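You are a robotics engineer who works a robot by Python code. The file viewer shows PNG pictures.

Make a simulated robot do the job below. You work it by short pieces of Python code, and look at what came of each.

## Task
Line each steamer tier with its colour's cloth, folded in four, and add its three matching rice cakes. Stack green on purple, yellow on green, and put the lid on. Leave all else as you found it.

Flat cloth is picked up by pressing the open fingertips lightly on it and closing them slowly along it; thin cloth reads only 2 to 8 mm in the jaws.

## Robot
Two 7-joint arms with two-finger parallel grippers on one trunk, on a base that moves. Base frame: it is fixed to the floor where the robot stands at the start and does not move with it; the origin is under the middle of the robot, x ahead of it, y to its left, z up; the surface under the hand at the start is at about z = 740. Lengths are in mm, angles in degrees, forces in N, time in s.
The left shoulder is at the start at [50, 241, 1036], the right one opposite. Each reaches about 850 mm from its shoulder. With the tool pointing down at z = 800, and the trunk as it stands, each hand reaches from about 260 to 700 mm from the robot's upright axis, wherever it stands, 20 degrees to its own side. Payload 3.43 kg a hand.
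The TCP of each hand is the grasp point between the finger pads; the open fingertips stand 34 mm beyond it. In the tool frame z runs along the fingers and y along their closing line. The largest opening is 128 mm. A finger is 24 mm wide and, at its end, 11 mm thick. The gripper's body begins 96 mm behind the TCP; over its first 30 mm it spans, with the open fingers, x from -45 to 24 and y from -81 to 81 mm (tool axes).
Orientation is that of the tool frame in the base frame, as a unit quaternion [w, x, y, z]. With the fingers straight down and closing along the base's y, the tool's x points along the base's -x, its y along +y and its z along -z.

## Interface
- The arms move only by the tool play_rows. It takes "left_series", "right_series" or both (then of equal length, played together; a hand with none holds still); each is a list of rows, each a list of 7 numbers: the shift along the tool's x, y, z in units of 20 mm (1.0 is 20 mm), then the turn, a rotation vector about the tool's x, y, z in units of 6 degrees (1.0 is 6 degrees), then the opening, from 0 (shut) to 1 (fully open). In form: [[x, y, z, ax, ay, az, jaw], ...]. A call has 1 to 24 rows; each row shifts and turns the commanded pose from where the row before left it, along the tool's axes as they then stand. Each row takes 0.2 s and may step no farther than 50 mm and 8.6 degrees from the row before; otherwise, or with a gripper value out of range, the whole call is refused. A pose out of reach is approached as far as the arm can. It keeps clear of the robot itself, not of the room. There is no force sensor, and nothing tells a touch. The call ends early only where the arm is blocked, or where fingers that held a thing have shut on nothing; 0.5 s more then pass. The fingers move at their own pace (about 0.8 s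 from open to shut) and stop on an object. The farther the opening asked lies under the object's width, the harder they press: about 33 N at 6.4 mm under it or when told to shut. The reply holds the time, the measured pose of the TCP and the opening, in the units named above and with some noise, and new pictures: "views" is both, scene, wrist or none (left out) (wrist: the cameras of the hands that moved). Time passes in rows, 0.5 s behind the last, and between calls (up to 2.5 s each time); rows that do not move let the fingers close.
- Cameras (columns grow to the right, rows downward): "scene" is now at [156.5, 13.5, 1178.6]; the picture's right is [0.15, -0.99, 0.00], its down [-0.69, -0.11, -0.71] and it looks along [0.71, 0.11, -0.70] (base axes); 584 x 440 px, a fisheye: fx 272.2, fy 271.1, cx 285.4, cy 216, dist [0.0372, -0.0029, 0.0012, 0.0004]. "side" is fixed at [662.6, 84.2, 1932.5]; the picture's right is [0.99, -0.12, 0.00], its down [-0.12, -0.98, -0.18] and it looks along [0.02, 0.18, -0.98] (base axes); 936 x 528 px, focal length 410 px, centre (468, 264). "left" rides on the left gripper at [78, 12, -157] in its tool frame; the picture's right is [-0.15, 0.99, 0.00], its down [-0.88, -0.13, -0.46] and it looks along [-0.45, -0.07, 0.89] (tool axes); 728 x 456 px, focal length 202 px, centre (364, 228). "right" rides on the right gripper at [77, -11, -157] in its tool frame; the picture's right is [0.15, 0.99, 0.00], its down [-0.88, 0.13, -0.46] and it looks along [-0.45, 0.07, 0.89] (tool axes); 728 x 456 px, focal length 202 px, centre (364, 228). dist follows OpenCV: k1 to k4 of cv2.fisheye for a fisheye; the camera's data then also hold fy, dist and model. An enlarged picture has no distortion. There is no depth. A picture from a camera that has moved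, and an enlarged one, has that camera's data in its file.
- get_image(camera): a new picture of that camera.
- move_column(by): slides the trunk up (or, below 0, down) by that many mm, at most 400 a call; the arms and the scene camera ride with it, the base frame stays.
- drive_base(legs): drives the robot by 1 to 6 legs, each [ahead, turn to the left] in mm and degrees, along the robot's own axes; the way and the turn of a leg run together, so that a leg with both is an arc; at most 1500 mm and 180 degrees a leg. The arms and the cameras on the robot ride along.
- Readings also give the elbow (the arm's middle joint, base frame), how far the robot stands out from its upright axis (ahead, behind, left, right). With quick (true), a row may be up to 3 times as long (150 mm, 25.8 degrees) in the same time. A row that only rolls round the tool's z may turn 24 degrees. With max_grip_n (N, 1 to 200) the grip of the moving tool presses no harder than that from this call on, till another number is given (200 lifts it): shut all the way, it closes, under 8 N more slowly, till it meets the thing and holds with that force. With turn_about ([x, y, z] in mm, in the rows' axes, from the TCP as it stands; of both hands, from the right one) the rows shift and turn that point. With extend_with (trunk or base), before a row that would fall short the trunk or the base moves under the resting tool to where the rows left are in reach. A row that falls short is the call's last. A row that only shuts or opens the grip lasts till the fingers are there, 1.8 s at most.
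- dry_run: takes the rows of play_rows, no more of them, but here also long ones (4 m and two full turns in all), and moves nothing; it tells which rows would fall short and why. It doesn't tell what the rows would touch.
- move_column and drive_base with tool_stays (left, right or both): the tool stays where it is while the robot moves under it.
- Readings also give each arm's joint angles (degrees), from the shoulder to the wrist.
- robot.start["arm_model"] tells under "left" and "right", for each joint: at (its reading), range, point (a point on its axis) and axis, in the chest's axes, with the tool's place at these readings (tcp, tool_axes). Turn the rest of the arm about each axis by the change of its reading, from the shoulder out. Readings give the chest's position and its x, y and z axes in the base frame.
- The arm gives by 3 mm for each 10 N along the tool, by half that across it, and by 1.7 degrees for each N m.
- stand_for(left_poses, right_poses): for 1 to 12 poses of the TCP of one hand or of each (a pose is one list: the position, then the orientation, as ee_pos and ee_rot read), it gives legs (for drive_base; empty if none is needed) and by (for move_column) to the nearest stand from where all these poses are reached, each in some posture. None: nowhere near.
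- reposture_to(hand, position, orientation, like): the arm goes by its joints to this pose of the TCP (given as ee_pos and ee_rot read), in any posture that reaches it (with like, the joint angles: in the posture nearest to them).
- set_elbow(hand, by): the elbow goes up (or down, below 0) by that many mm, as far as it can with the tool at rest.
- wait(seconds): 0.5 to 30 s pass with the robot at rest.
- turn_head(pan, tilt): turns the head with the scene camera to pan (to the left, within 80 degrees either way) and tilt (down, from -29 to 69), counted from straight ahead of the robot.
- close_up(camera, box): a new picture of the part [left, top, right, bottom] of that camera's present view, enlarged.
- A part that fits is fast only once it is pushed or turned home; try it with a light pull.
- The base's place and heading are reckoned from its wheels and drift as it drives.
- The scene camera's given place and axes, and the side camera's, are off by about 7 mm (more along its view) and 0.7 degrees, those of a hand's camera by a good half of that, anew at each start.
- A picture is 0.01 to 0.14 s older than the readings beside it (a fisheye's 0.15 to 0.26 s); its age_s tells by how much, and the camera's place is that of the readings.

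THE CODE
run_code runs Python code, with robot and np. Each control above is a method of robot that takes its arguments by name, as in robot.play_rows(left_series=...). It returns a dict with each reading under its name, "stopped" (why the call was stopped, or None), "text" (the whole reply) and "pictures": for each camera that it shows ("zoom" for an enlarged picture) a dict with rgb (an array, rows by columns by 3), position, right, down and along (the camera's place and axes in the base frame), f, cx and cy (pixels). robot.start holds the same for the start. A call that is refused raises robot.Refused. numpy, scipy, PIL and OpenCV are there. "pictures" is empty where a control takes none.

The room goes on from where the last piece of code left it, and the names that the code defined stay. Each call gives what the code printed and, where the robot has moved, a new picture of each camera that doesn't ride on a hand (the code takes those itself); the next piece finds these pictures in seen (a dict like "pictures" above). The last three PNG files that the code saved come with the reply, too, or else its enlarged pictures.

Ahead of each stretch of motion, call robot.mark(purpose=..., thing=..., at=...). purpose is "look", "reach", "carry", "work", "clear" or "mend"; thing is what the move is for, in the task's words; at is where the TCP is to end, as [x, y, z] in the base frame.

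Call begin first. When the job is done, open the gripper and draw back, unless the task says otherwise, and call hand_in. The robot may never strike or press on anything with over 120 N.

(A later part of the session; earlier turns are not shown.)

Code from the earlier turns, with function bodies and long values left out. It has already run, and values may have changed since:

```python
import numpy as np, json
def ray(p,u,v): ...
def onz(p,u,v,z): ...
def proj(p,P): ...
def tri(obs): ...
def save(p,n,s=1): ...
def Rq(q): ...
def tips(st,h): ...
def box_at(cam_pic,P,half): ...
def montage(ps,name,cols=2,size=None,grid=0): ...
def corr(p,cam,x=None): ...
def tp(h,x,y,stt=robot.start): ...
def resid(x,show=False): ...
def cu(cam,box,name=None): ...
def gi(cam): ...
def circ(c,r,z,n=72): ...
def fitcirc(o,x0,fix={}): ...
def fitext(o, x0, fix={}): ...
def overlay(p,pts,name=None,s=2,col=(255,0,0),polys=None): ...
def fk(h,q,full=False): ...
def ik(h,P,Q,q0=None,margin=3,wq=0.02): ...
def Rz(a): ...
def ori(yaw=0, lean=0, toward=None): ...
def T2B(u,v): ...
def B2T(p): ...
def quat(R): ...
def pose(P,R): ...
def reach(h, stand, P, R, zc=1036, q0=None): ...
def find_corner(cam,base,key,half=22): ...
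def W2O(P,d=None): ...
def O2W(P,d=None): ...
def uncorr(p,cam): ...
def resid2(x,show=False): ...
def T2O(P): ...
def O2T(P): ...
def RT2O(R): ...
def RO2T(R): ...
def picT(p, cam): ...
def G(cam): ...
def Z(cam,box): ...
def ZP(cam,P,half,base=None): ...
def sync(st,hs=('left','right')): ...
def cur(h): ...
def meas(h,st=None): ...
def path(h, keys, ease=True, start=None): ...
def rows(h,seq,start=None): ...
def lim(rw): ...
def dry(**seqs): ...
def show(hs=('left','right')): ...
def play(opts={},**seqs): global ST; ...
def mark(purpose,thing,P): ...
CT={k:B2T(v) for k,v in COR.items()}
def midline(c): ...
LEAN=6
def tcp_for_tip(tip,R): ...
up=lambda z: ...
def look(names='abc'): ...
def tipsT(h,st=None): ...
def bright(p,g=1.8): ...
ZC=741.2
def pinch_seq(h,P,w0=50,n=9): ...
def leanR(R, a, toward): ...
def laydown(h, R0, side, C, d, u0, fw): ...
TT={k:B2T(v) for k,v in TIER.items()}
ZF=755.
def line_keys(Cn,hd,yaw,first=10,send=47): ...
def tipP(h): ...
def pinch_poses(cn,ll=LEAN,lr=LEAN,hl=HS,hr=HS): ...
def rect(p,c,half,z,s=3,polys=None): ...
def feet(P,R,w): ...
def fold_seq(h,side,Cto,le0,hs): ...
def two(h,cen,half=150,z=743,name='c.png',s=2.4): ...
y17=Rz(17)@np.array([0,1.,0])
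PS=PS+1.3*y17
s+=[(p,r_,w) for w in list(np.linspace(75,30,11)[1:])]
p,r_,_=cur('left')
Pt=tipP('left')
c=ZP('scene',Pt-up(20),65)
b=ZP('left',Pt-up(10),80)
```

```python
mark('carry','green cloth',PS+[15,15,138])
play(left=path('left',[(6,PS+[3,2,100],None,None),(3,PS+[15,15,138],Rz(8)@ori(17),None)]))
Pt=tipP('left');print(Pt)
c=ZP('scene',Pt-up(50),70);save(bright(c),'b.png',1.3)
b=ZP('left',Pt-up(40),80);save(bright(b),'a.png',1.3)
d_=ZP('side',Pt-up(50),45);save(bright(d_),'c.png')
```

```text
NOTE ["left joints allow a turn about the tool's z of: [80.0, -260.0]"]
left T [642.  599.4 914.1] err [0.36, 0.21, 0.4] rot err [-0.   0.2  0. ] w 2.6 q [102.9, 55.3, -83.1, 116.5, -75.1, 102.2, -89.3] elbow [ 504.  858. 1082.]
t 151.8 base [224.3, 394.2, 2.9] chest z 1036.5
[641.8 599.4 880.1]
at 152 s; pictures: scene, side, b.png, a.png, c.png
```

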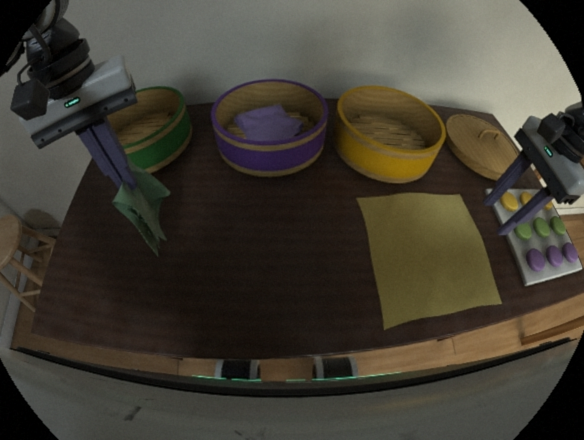

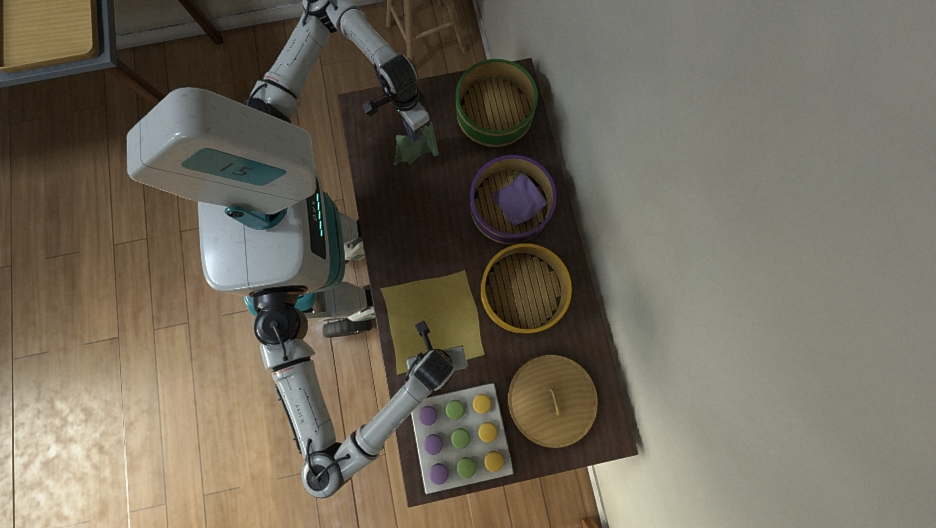

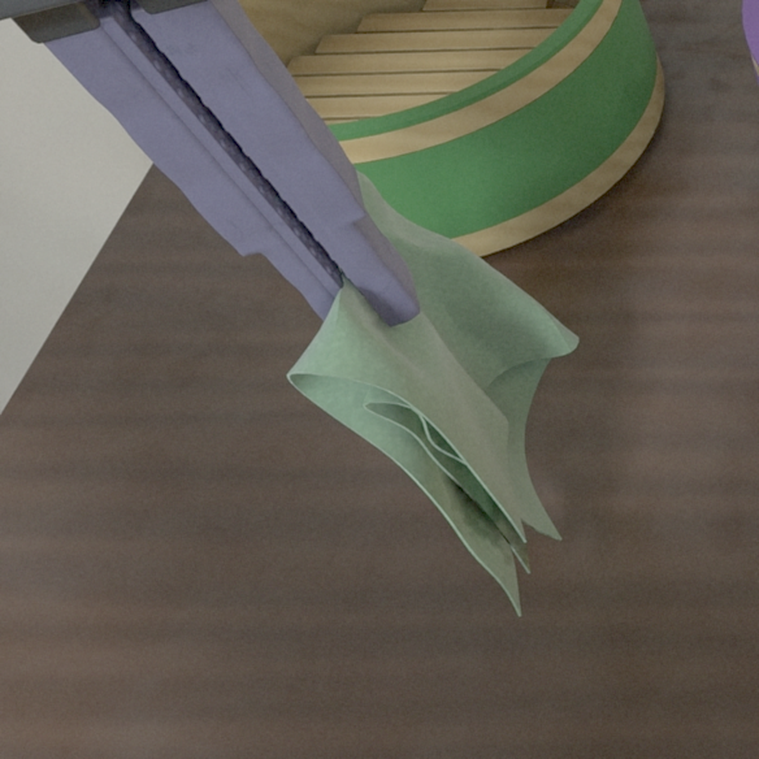

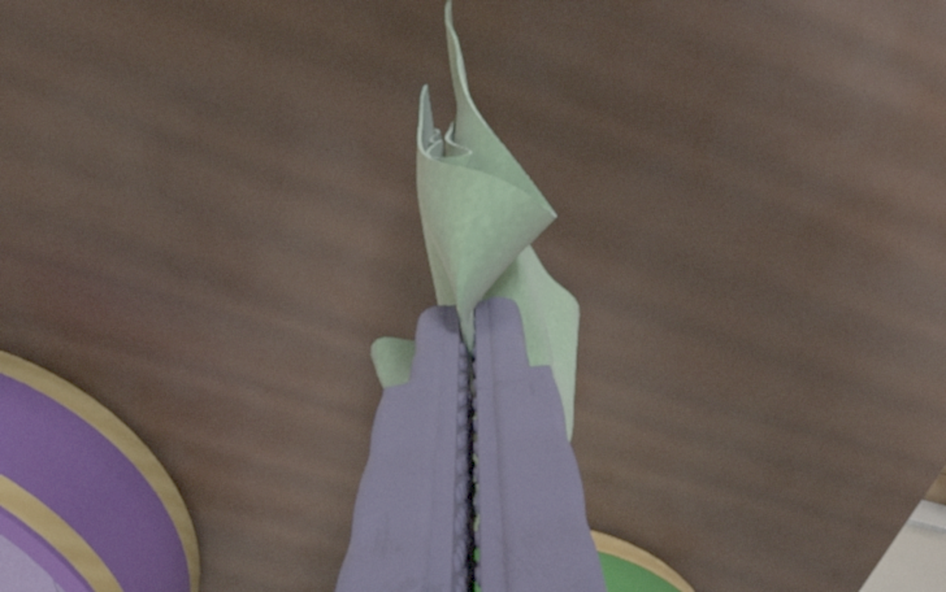

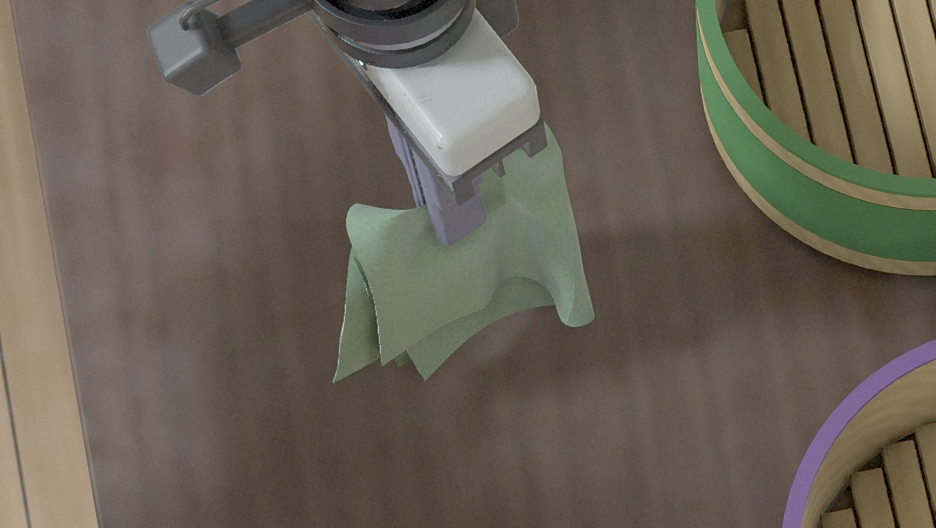

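```python
Ry=Rz(25)
for n,o in dict(outL=[(c,520/1.3,616/1.3),(d_,333,382)],outR=[(c,525/1.3,542/1.3),(d_,382,365)],inL=[(c,529/1.3,573/1.3),(d_,397,365)],inR=[(c,561/1.3,540/1.3),(d_,425,380)],farR=[(c,577/1.3,343/1.3),(d_,593,318)],crease_near=[(c,288/1.3,377/1.3),(d_,352,205)]).items():
    X,e=tri(o);print(n,(X-Pt)@Ry,np.array(e))
sl_=path('left',line_keys(TT['g'],12,12+90,13,send=40))
r=dry(left=sl_);print(lim(rows('left',sl_)[0]))
```

```text
outL [-84.3   5.1 -84.7] [0.1 0.1]
outR [-60.4  -5.6 -76.7] [0.4 0.4]
inL [ -49.4    5.8 -112.6] [0.3 0.3]
inR [ -42.9  -10.4 -109.4] [0.2 0.2]
farR [ 42.2 -42.3 -94.1] [1. 1.]
crease_near [-39.7  21.5  19.7] [0.6 0.6]
left 24 rows, max step (np.float64(42.5), np.float64(13.8))
every row is in reach
(np.float64(22.3), np.float64(7.7))
at 152 s; pictures: scene, side
```

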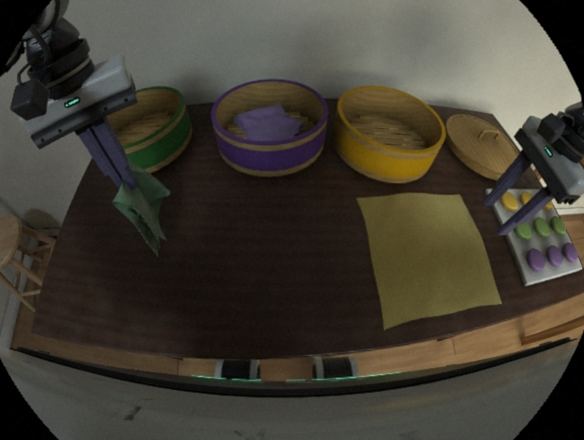

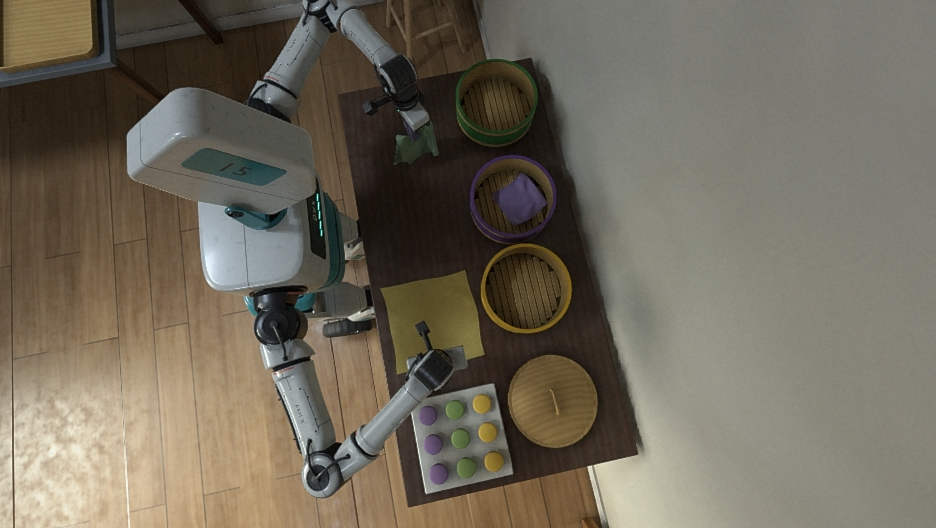

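```python
def line_keys(Cn,hd,yaw,first=10,send=47,leans=(6,13,19,23,24),zend=19):
    f=np.array([np.cos(np.radians(hd)),np.sin(np.radians(hd))]);keys=[]
    for n,s,z,le in zip((first,4,4,4,4),(-195,-115,-52,0,send),(892,884,848,806,ZF+zend),leans):
        R=ori(yaw,le,hd);keys.append((n,tcp_for_tip([*(Cn+s*f),z],R),R,None))
    return keys
sl_=path('left',line_keys(TT['g']+[-1.5,7],12,102,13,send=40,leans=(4,9,13,15,15),zend=16))
r=dry(left=sl_)
if 'every row is in reach' in r['text']:
    mark('carry','green cloth',sl_[-1][0]);play(left=sl_[:13]) and play(left=sl_[13:])
Cg_=np.array([*TT['g'],780])
c=ZP('scene',Cg_,60);save(bright(c),'b.png',1.3)
b=ZP('left',Cg_-up(25),120);save(bright(b),'a.png',1.5)
d_=ZP('side',Cg_,48);save(bright(d_),'c.png')
```

```text
left 24 rows, max step (np.float64(43.3), np.float64(14.1))
every row is in reach
NOTE ["left joints allow a turn about the tool's z of: [140.0, -200.0]"]
left T [706.9 669.2 925.8] err [0.64, 0.78, -0.12] rot err [ 0.2 -0.3 -0.2] w 2.6 q [107.6, 59.4, -89.2, 104.5, -80.9, 101.1, -29.9] elbow [ 485.  873. 1089.]
t 155.5 base [224.3, 394.2, 2.9] chest z 1035.5
NOTE ["left joints allow a turn about the tool's z of: [110.0, -230.0]"]
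left T [930.7 716.8 804.9] err [0.86, 0.88, 1.06] rot err [ 0.1  0.1 -0.3] w 2.6 q [90.9, 35.0, -93.1, 49.9, -95.3, 75.6, -60.0] elbow [ 579.  773. 1040.]
t 159.3 base [224.3, 394.2, 2.9] chest z 1036.7
at 159 s; pictures: scene, side, b.png, a.png, c.png
```

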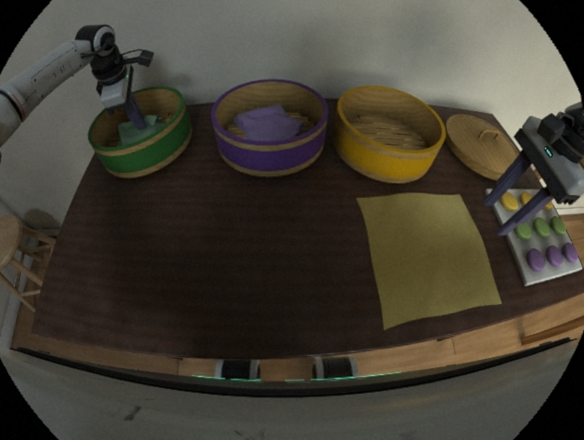

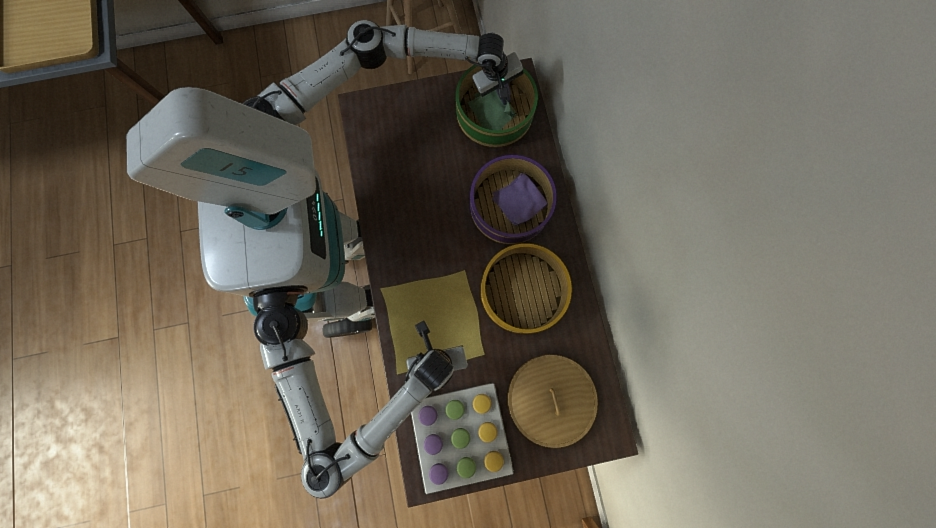

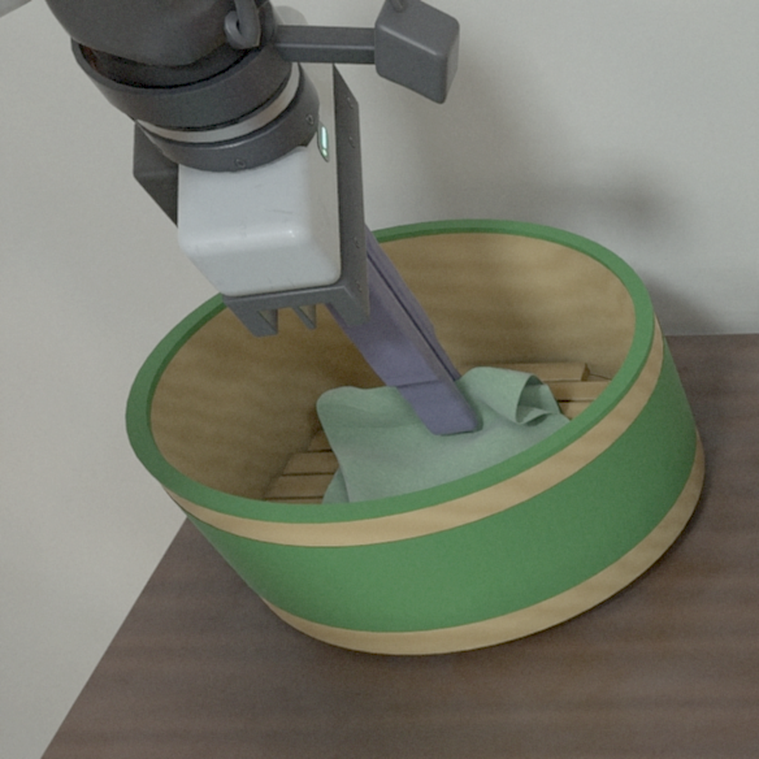

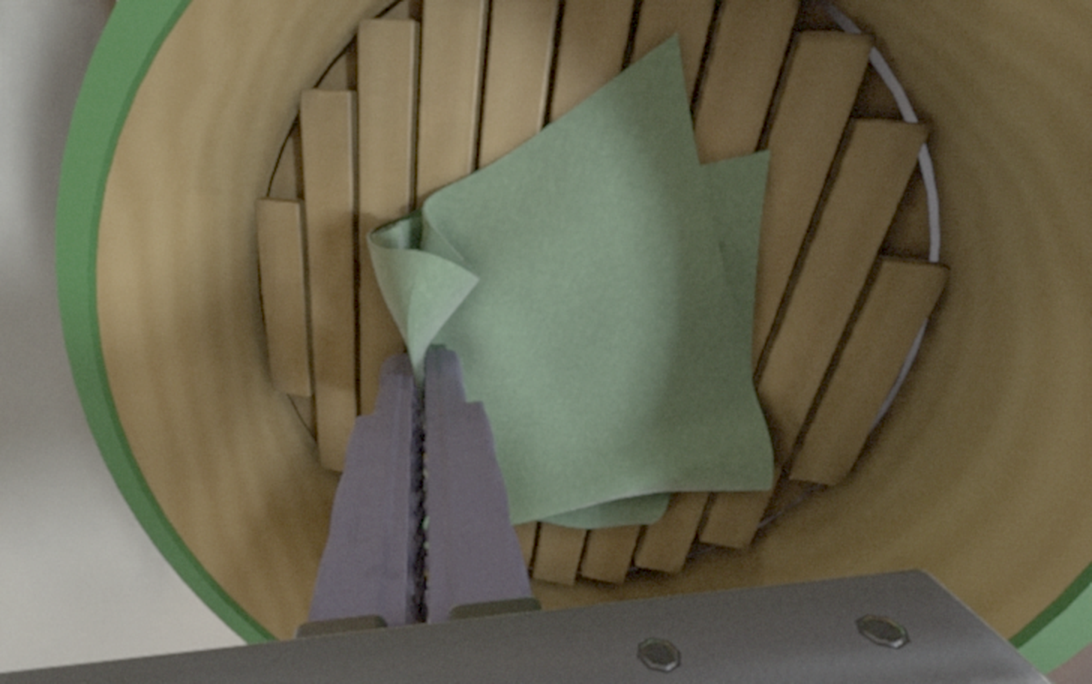

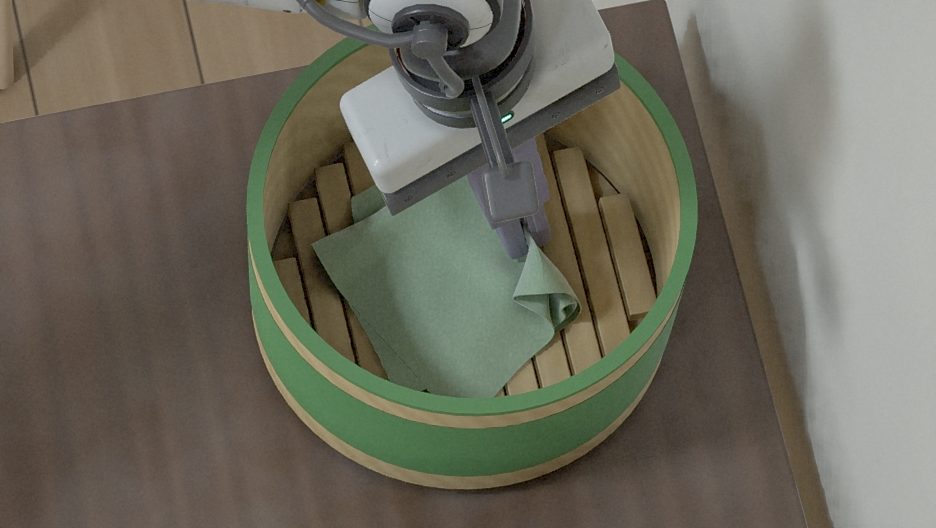

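```python
P,R,_=cur('left');f12=np.array([np.cos(np.radians(12)),np.sin(np.radians(12)),0])
mark('clear','green cloth',P-25*f12+up(110))
play(left=path('left',[(4,P+up(5)+3*f12,None,44),(1,None,None,None),(4,P-2*f12+up(48),None,None),(4,P-25*f12+up(110),ori(100,12,12),50)]))
c=ZP('scene',Cg_,55);save(bright(c),'b.png',1.3)
b=ZP('left',Cg_-up(25),85);save(bright(b),'a.png',1.5)
d_=ZP('side',Cg_,45);save(bright(d_),'c.png')
```

```text
NOTE ["left joints allow a turn about the tool's z of: [110.0, -230.0]"]
left T [905.8 711.5 915.1] err [0.42, 0.73, 1.26] rot err [-0.  -0.  -0.2] w 49.8 q [101.6, 35.7, -90.7, 51.5, -92.3, 90.2, -62.2] elbow [ 572.  776. 1089.]
t 162.3 base [224.3, 394.2, 2.9] chest z 1036.7
at 162 s; pictures: scene, side, b.png, a.png, c.png
```

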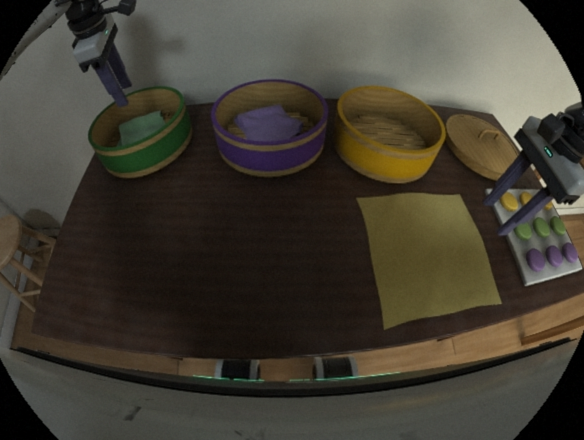

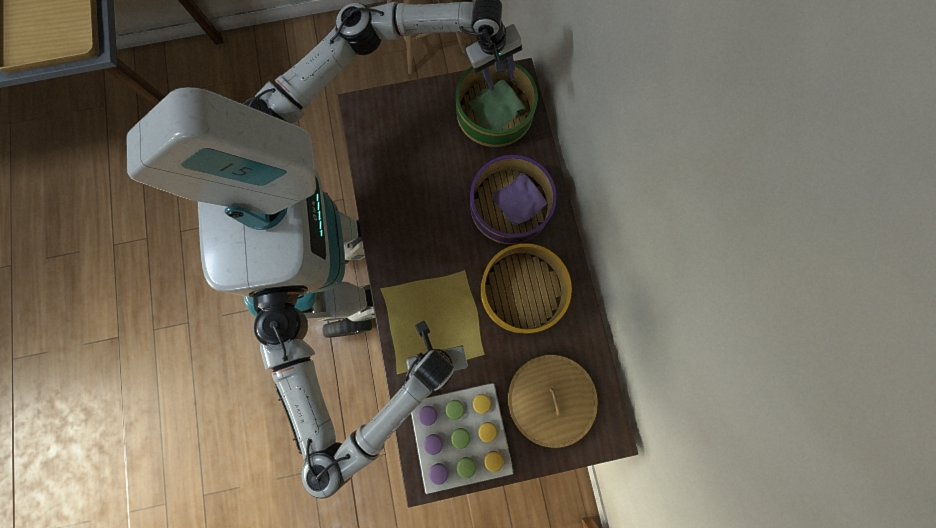

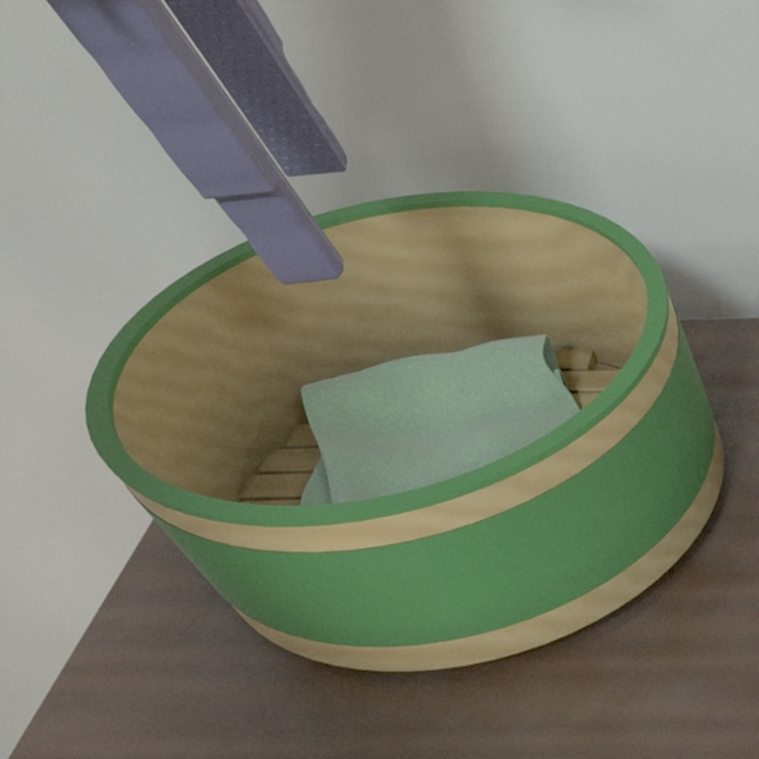

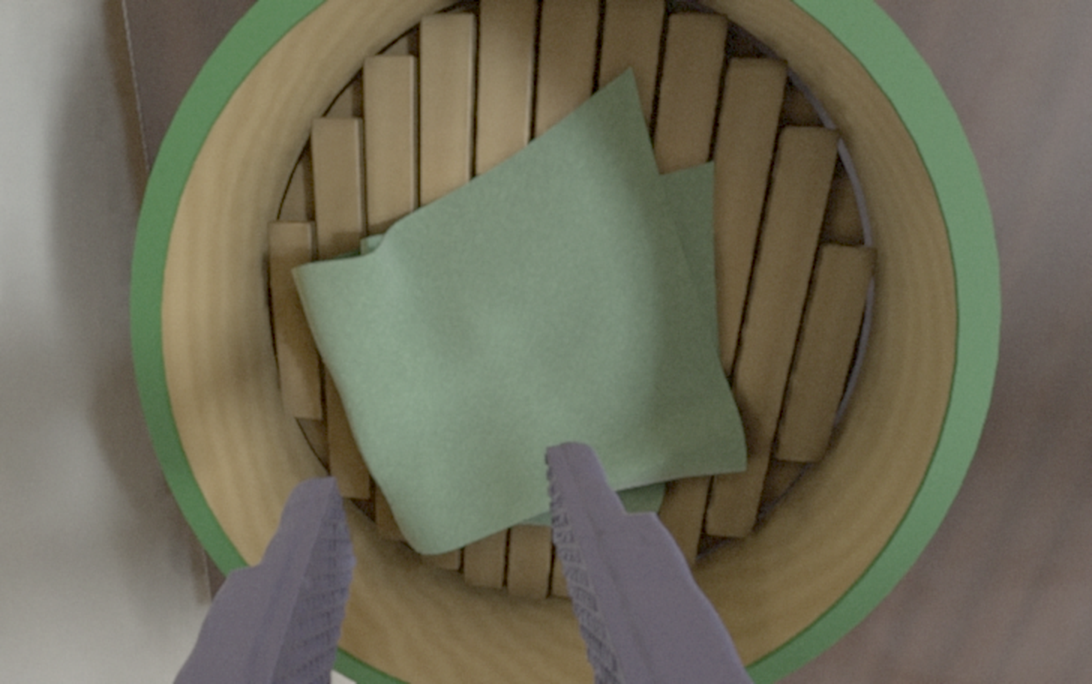

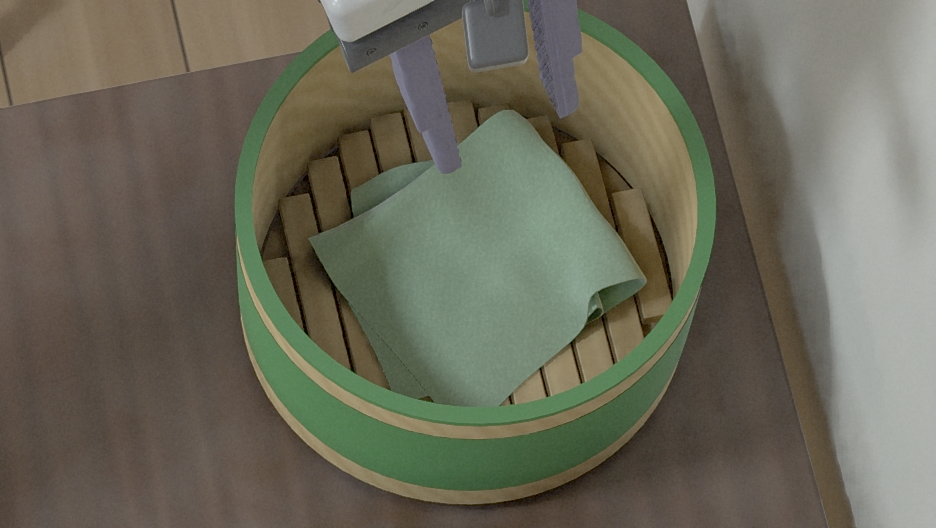

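```python
GRN1=dict(b=b,c=c,d=d_)
Cy,dy,angy=midline('y')
P0=np.array([*Cy,ZC+34]);P1=np.array([585,393,ZC+34])
sr_=path('right',[(15,P0+[0,-3,22],ori(angy),110),(2,P0+up(3),None,None),(2,P0+up(-2.5),None,None)])
RL0=ori(90,LEAN,-90)
sl_=path('left',[(5,[800,700,915],None,None),(14,[620,660,860],RL0,50)])
s2=path('right',[(4,P0+[3,45,-2.5],ori(angy-5),None),(16,P1+[2,-12,-2.5],ori(-84),None),(3,P1+up(-2.5),ori(-90),None)],start=sr_[-1])
r=dry(right=sr_[1::2]+[sr_[-1]]+s2[1::2]);print(lim(rows('right',sr_+s2)[0]))
mark('reach','yellow cloth',P0)
ok=play(left=sl_,right=sr_)
e=meas('right')[0][2]-cur('right')[0][2]
if ok and 1.2<e<4:
    mark('work','yellow cloth',P1);play(right=s2)
two('right',[585,393],half=170,z=741,s=2.1)
```

```text
right 21 rows, max step (np.float64(35.2), np.float64(16.8))
every row is in reach
(np.float64(17.7), np.float64(8.4))
NOTE ["left joints allow a turn about the tool's z of: [130.0, -210.0]", "right joints allow a turn about the tool's z of: [290.0, -50.0]"]
left T [620.2 660.9 860.8] err [0.21, 0.9, 0.8] rot err [0.  0.1 0. ] w 49.8 q [100.2, 73.5, -89.5, 123.2, -78.2, 92.3, -37.0] elbow [ 425.  909. 1056.]
right T [582.2 103.2 775.5] err [1.1, -0.05, 2.8] rot err [ 0.   0.1 -0.2] w 109.8 q [73.2, 67.0, -76.6, 128.8, -96.3, 92.4, -122.3] elbow [ 409. -143. 1001.]
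t 166.6 base [224.3, 394.2, 2.9] chest z 1036.9
NOTE ["right joints allow a turn about the tool's z of: [170.0, -170.0]"]
right T [586.4 392.  775.5] err [1.37, -1.03, 2.8] rot err [0.  0.  0.3] w 109.8 q [77.1, 10.0, -82.6, 107.8, -100.6, 98.6, 3.5] elbow [587.  94. 970.]
t 171.4 base [224.3, 394.2, 2.9] chest z 1036.5
c.png tile 714 714
at 171 s; pictures: scene, side, c.png
```

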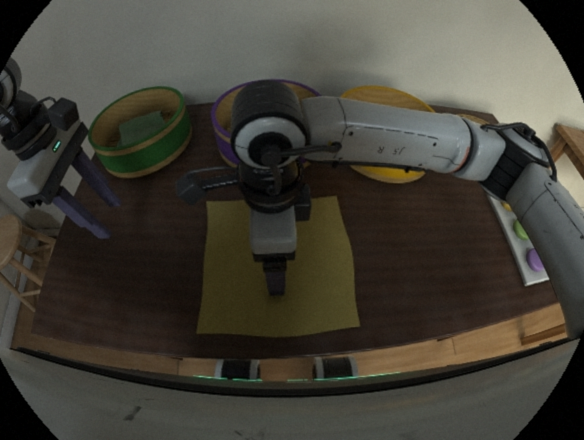

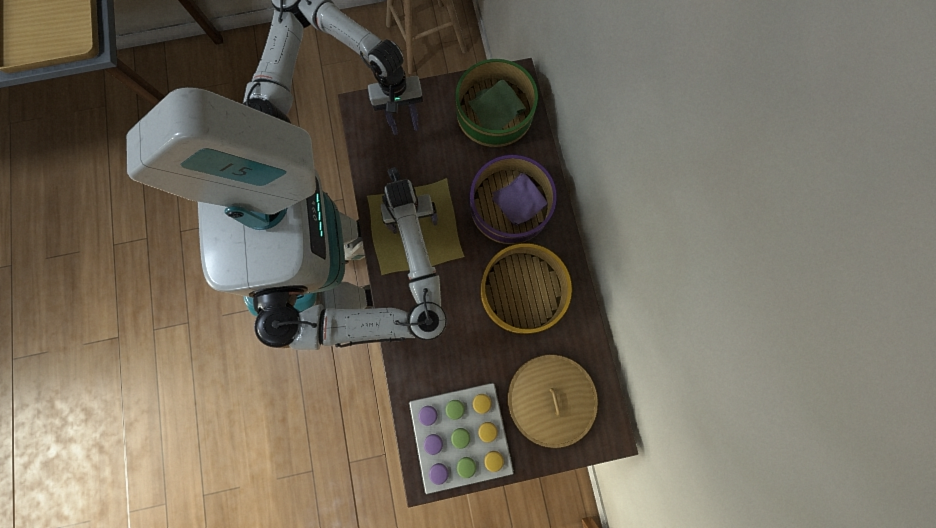

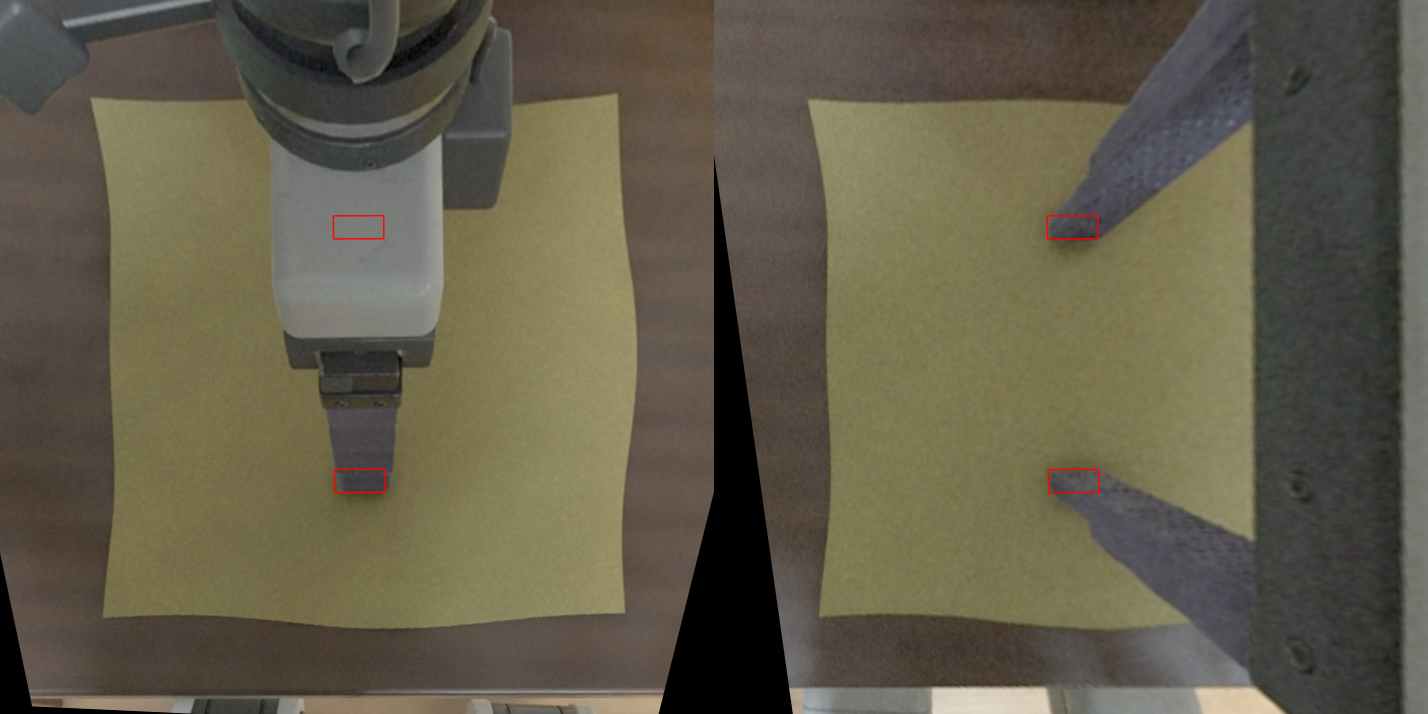

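```python
def px2T(x,y,cen,half,s): return np.array([cen[0]+half-y/s,cen[1]+half-x/s])
for k,(x_,y_) in dict(yFL=(91,97),yFR=(618,93),yNR=(625,613),yNL=(103,618)).items(): CT[k]=px2T(x_,y_,[585,393],170,2.1)
C,d,ang,RL,RR,PL,PR=pinch_poses('y',6,6,98,108);print(C,ang,PL,PR)
Pr=cur('right')[0]
sr_=path('right',[(2,Pr+[0,-2,12],None,None),(6,PR+[0,8,20],RR,50),(2,PR+up(3),None,None),(2,PR+up(-2.2),None,None)])
sl_=path('left',[(3,[612,640,850],None,None),(5,PL+[0,8,22],RL,50),(2,PL+up(3),None,None),(2,PL+up(-2.2),None,None)])
r=dry(left=sl_,right=sr_)
mark('reach','yellow cloth',PR)
ok=play(left=sl_,right=sr_)
errs=[meas(h)[0][2]-cur(h)[0][2] for h in('left','right')]
if ok and min(errs)>1.0 and max(errs)<3.8:
    mark('work','yellow cloth',PR)
    play(dict(max_grip_n=10),left=pinch_seq('left',PL+up(-2.2))[2:],right=pinch_seq('right',PR+up(-2.2))[2:])
a=ZP('left',PL-up(34),80);b=ZP('right',PR-up(34),80)
montage([bright(a),bright(b)],'a.png')
c=ZP('scene',[*C,741],95);save(bright(c),'b.png',1.5)
```

```text
[585.8 391.9] 0.49156278706422823 [585.  493.5 776.3] [586.8 280.4 776.3]
left 12 rows, max step (np.float64(39.5), np.float64(0.1))
right 12 rows, max step (np.float64(23.5), np.float64(1.4))
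every row is in reach
NOTE ["left joints allow a turn about the tool's z of: [170.0, -170.0]", "right joints allow a turn about the tool's z of: [180.0, -160.0]"]
left T [585.2 494.  776.2] err [0.23, 0.52, 2.13] rot err [-0.2 -0.   0. ] w 49.8 q [92.2, 44.6, -97.7, 129.2, -92.4, 78.1, -2.4] elbow [ 551.  816. 1042.]
right T [587.4 279.7 776.7] err [0.61, -0.68, 2.63] rot err [-0.2  0.   0.2] w 49.8 q [73.2, 36.1, -77.2, 123.7, -98.9, 93.8, -7.7] elbow [532. -36. 964.]
t 174.0 base [224.3, 394.2, 2.9] chest z 1035.4
NOTE ["left joints allow a turn about the tool's z of: [170.0, -170.0]", "right joints allow a turn about the tool's z of: [180.0, -160.0]"]
left T [585.5 493.5 776.2] err [0.59, -0.01, 2.13] rot err [ 0.2 -0.3 -0. ] w 1.9 q [92.2, 44.2, -97.6, 129.2, -92.7, 78.5, -2.0] elbow [ 552.  814. 1042.]
right T [588.2 280.  776.7] err [1.44, -0.35, 2.63] rot err [ 0.2 -0.1  0. ] w 2.2 q [73.1, 36.2, -77.0, 123.7, -99.1, 93.6, -7.7] elbow [532. -37. 964.]
t 189.6 base [224.3, 394.2, 2.9] chest z 1035.2
a.png tile 728 456
at 190 s; pictures: scene, side, a.png, b.png
```

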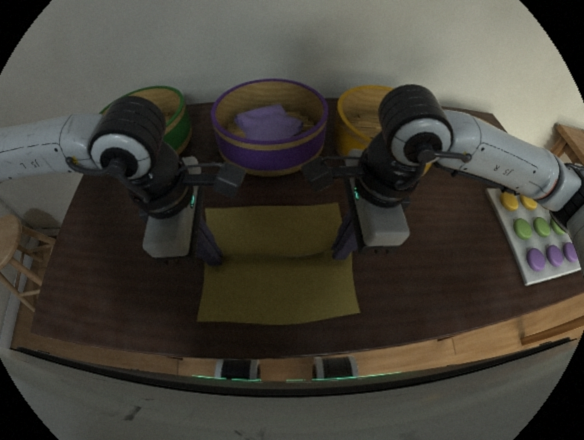

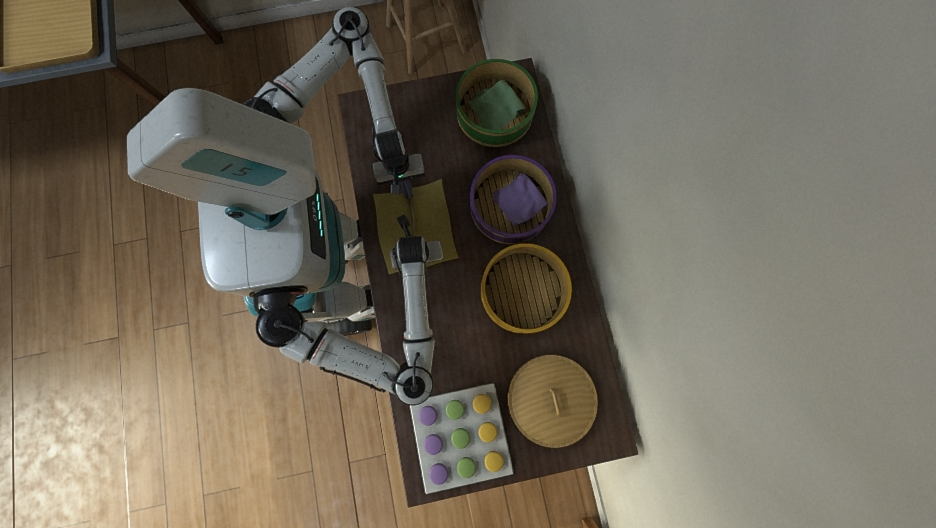

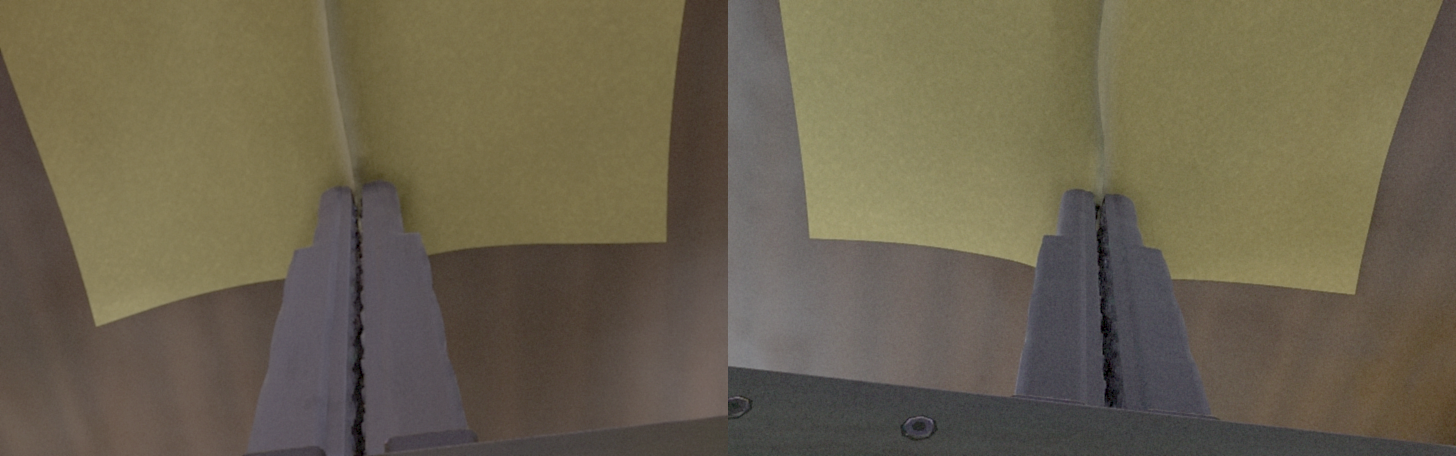

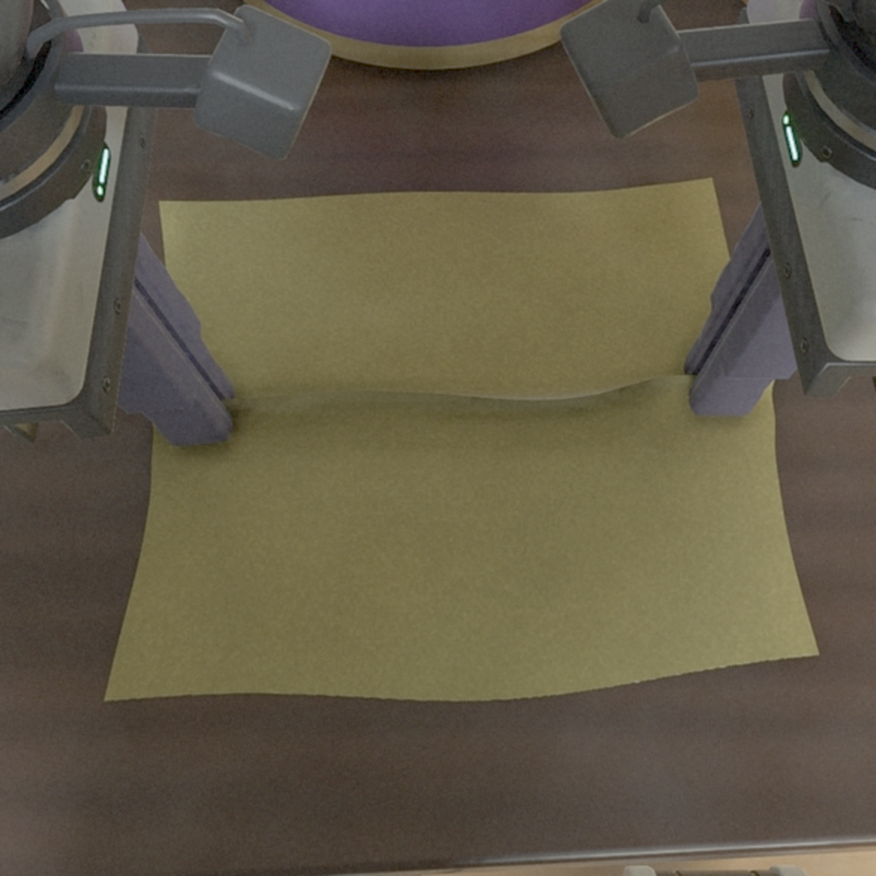

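```python
Cto=np.array([538,392.])
fl=fold_seq('left',1,Cto,6,98);fr=fold_seq('right',-1,Cto,6,108)
# no sideways carry is needed here, so the top of the lift is shorter
def fold_seq2(h,side,Cto,le0,hs):
    P0=cur(h)[0]+up(2.2)
    Rb=ori(90 if h=='left' else -90,le0,-90 if h=='left' else 90);dd=np.array([0,1.]);fw=np.array([1.,0]);dz=12*np.sin(np.radians(le0))
    top=tcp_for_tip([*(Cto+side*hs*dd),ZC+115+dz],Rb)
    keys=[(5,P0+(top-P0)*[.15,.15,0]+up(55),None,None),(6,top,Rb,None),(1,None,None,None)]
    for n,du,z,le in((3,25,101,2),(3,62,73,6),(3,100,39,11),(3,132,12,15)):
        R=leanR(Rb,le,180);keys.append((n,tcp_for_tip([*(Cto+side*hs*dd+fw*du),ZC+z+dz],R),R,None))
    return path(h,keys)
fl=fold_seq2('left',1,Cto,6,98);fr=fold_seq2('right',-1,Cto,6,108)
r=dry(left=fl,right=fr)
if 'every row is in reach' in r['text']:
    mark('work','yellow cloth',fr[-1][0]);play(left=fl,right=fr)
c=ZP('scene',[610,392,741],95);save(bright(c),'b.png',1.3)
montage([bright(G('left')),bright(G('right'))],'a.png')
```

```text
left 24 rows, max step (np.float64(18.4), np.float64(1.7))
right 24 rows, max step (np.float64(18.4), np.float64(1.7))
every row is in reach
NOTE ["left joints allow a turn about the tool's z of: [140.0, -220.0]", "right joints allow a turn about the tool's z of: [200.0, -140.0]"]
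left T [679.6 494.2 787.1] err [0.85, 0.61, -0.02] rot err [-0.  -0.4 -0. ] w 2.2 q [89.3, 35.1, -93.0, 94.2, -75.0, 88.3, -28.4] elbow [ 579.  774. 1032.]
right T [679.3 279.7 787.1] err [0.53, -0.75, -0.02] rot err [ 0.2 -0.4  0.2] w 2.2 q [78.4, 25.8, -77.7, 88.1, -84.9, 98.9, -29.2] elbow [564.  12. 983.]
t 194.9 base [224.3, 394.2, 2.9] chest z 1036.2
a.png tile 728 456
at 195 s; pictures: scene, side, b.png, a.png
```

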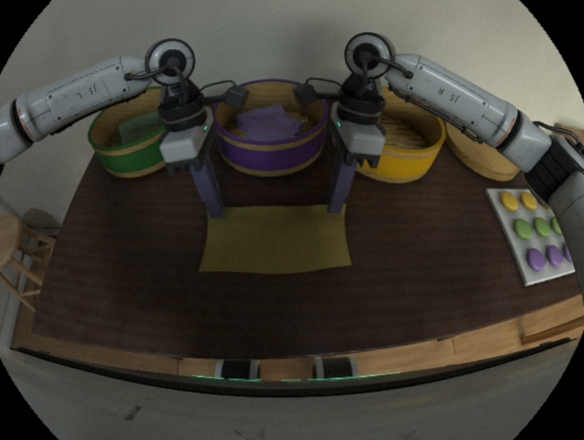

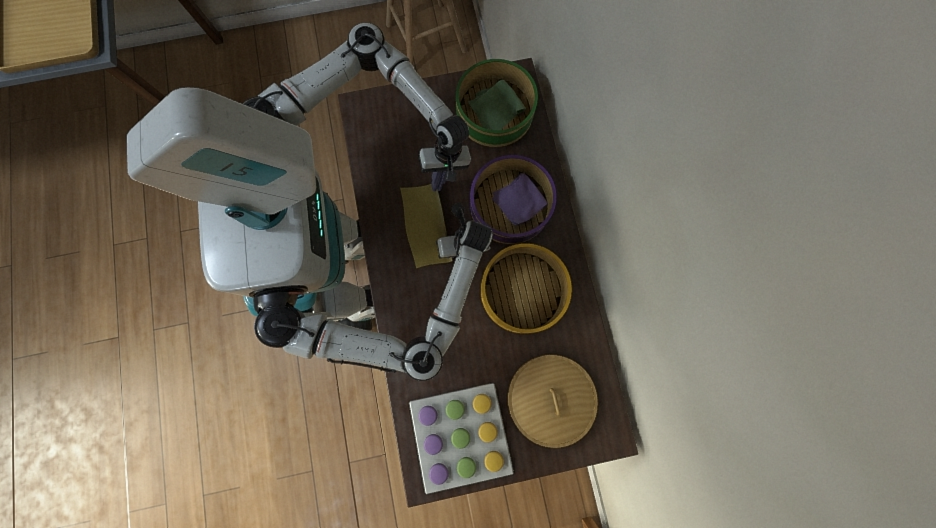

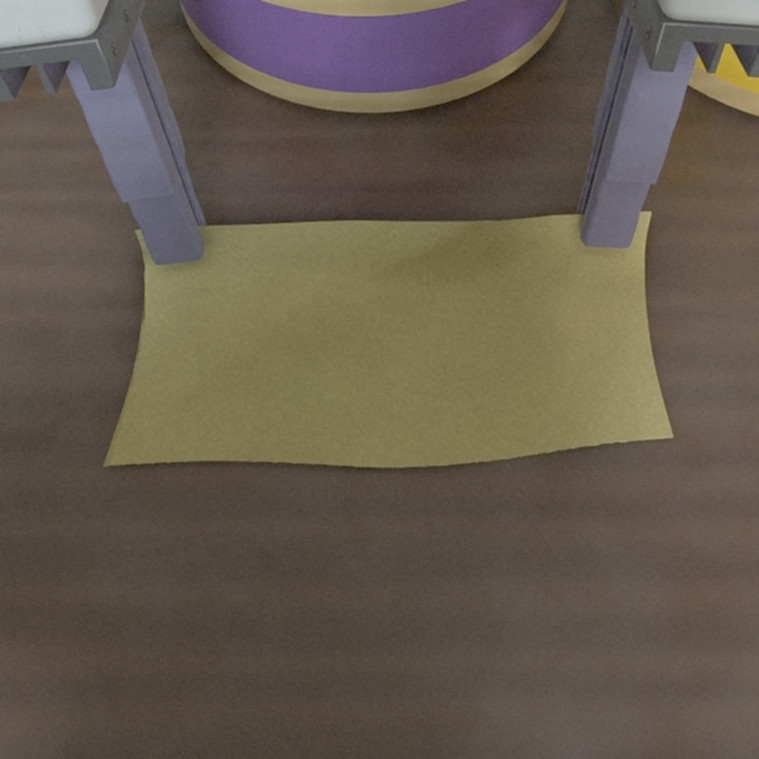

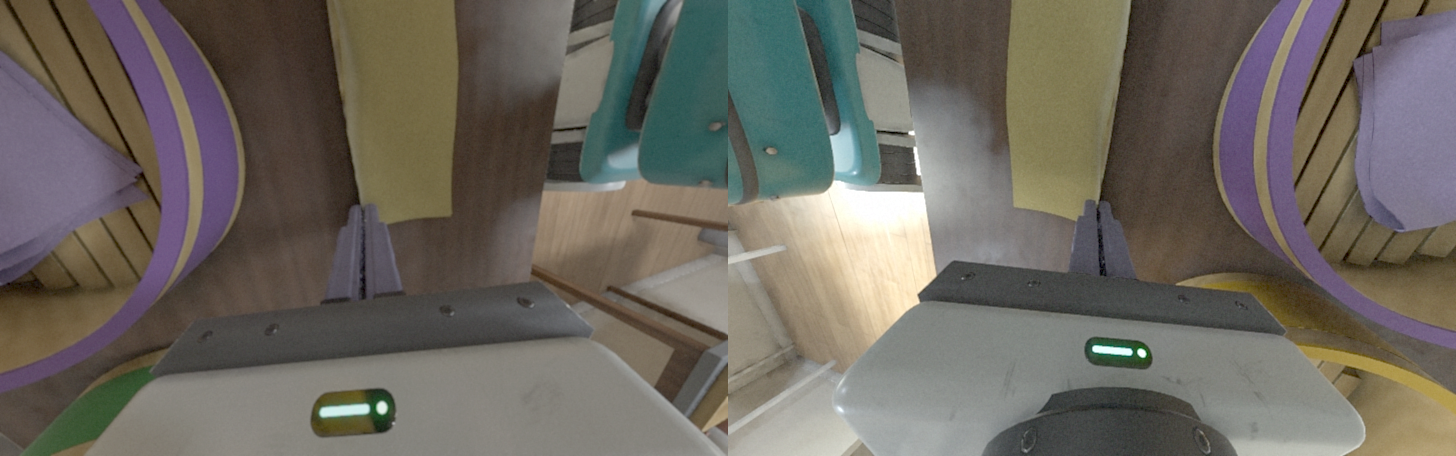

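```python
Pl,Rl,_=cur('left');Pr,Rr,_=cur('right')
sl_=path('left',[(2,Pl+[0,0,1],None,44),(2,None,None,None),(4,Pl+[4,10,48],None,None)])
sr_=path('right',[(2,Pr+[0,0,1],None,44),(2,None,None,None),(4,Pr+[4,-2,45],Rz(8)@Rr,None)])
mark('clear','yellow cloth',sr_[-1][0])
play(dict(max_grip_n=200),left=sl_,right=sr_)
c=ZP('scene',[620,392,741],100);d_=ZP('side',[620,392,741],55)
montage([rect(c,[620,392],140,742,2.6),rect(d_,[620,392],140,742,2.6)],'a.png')
```

```text
NOTE ["left joints allow a turn about the tool's z of: [140.0, -220.0]", "right joints allow a turn about the tool's z of: [210.0, -130.0]"]
left T [683.8 503.7 835.1] err [1.05, 0.17, -0.02] rot err [-0.1  0.2 -0.1] w 44.2 q [94.5, 35.9, -91.6, 93.1, -70.2, 93.1, -29.2] elbow [ 576.  777. 1056.]
right T [683.5 278.4 832.1] err [0.73, -0.04, -0.02] rot err [0.1 0.  0.2] w 44.2 q [86.0, 24.0, -80.2, 85.0, -78.6, 102.4, -36.5] elbow [ 573.   21. 1019.]
t 197.6 base [224.3, 394.2, 2.9] chest z 1036.3
a.png tile 728 728
at 198 s; pictures: scene, side, a.png
```

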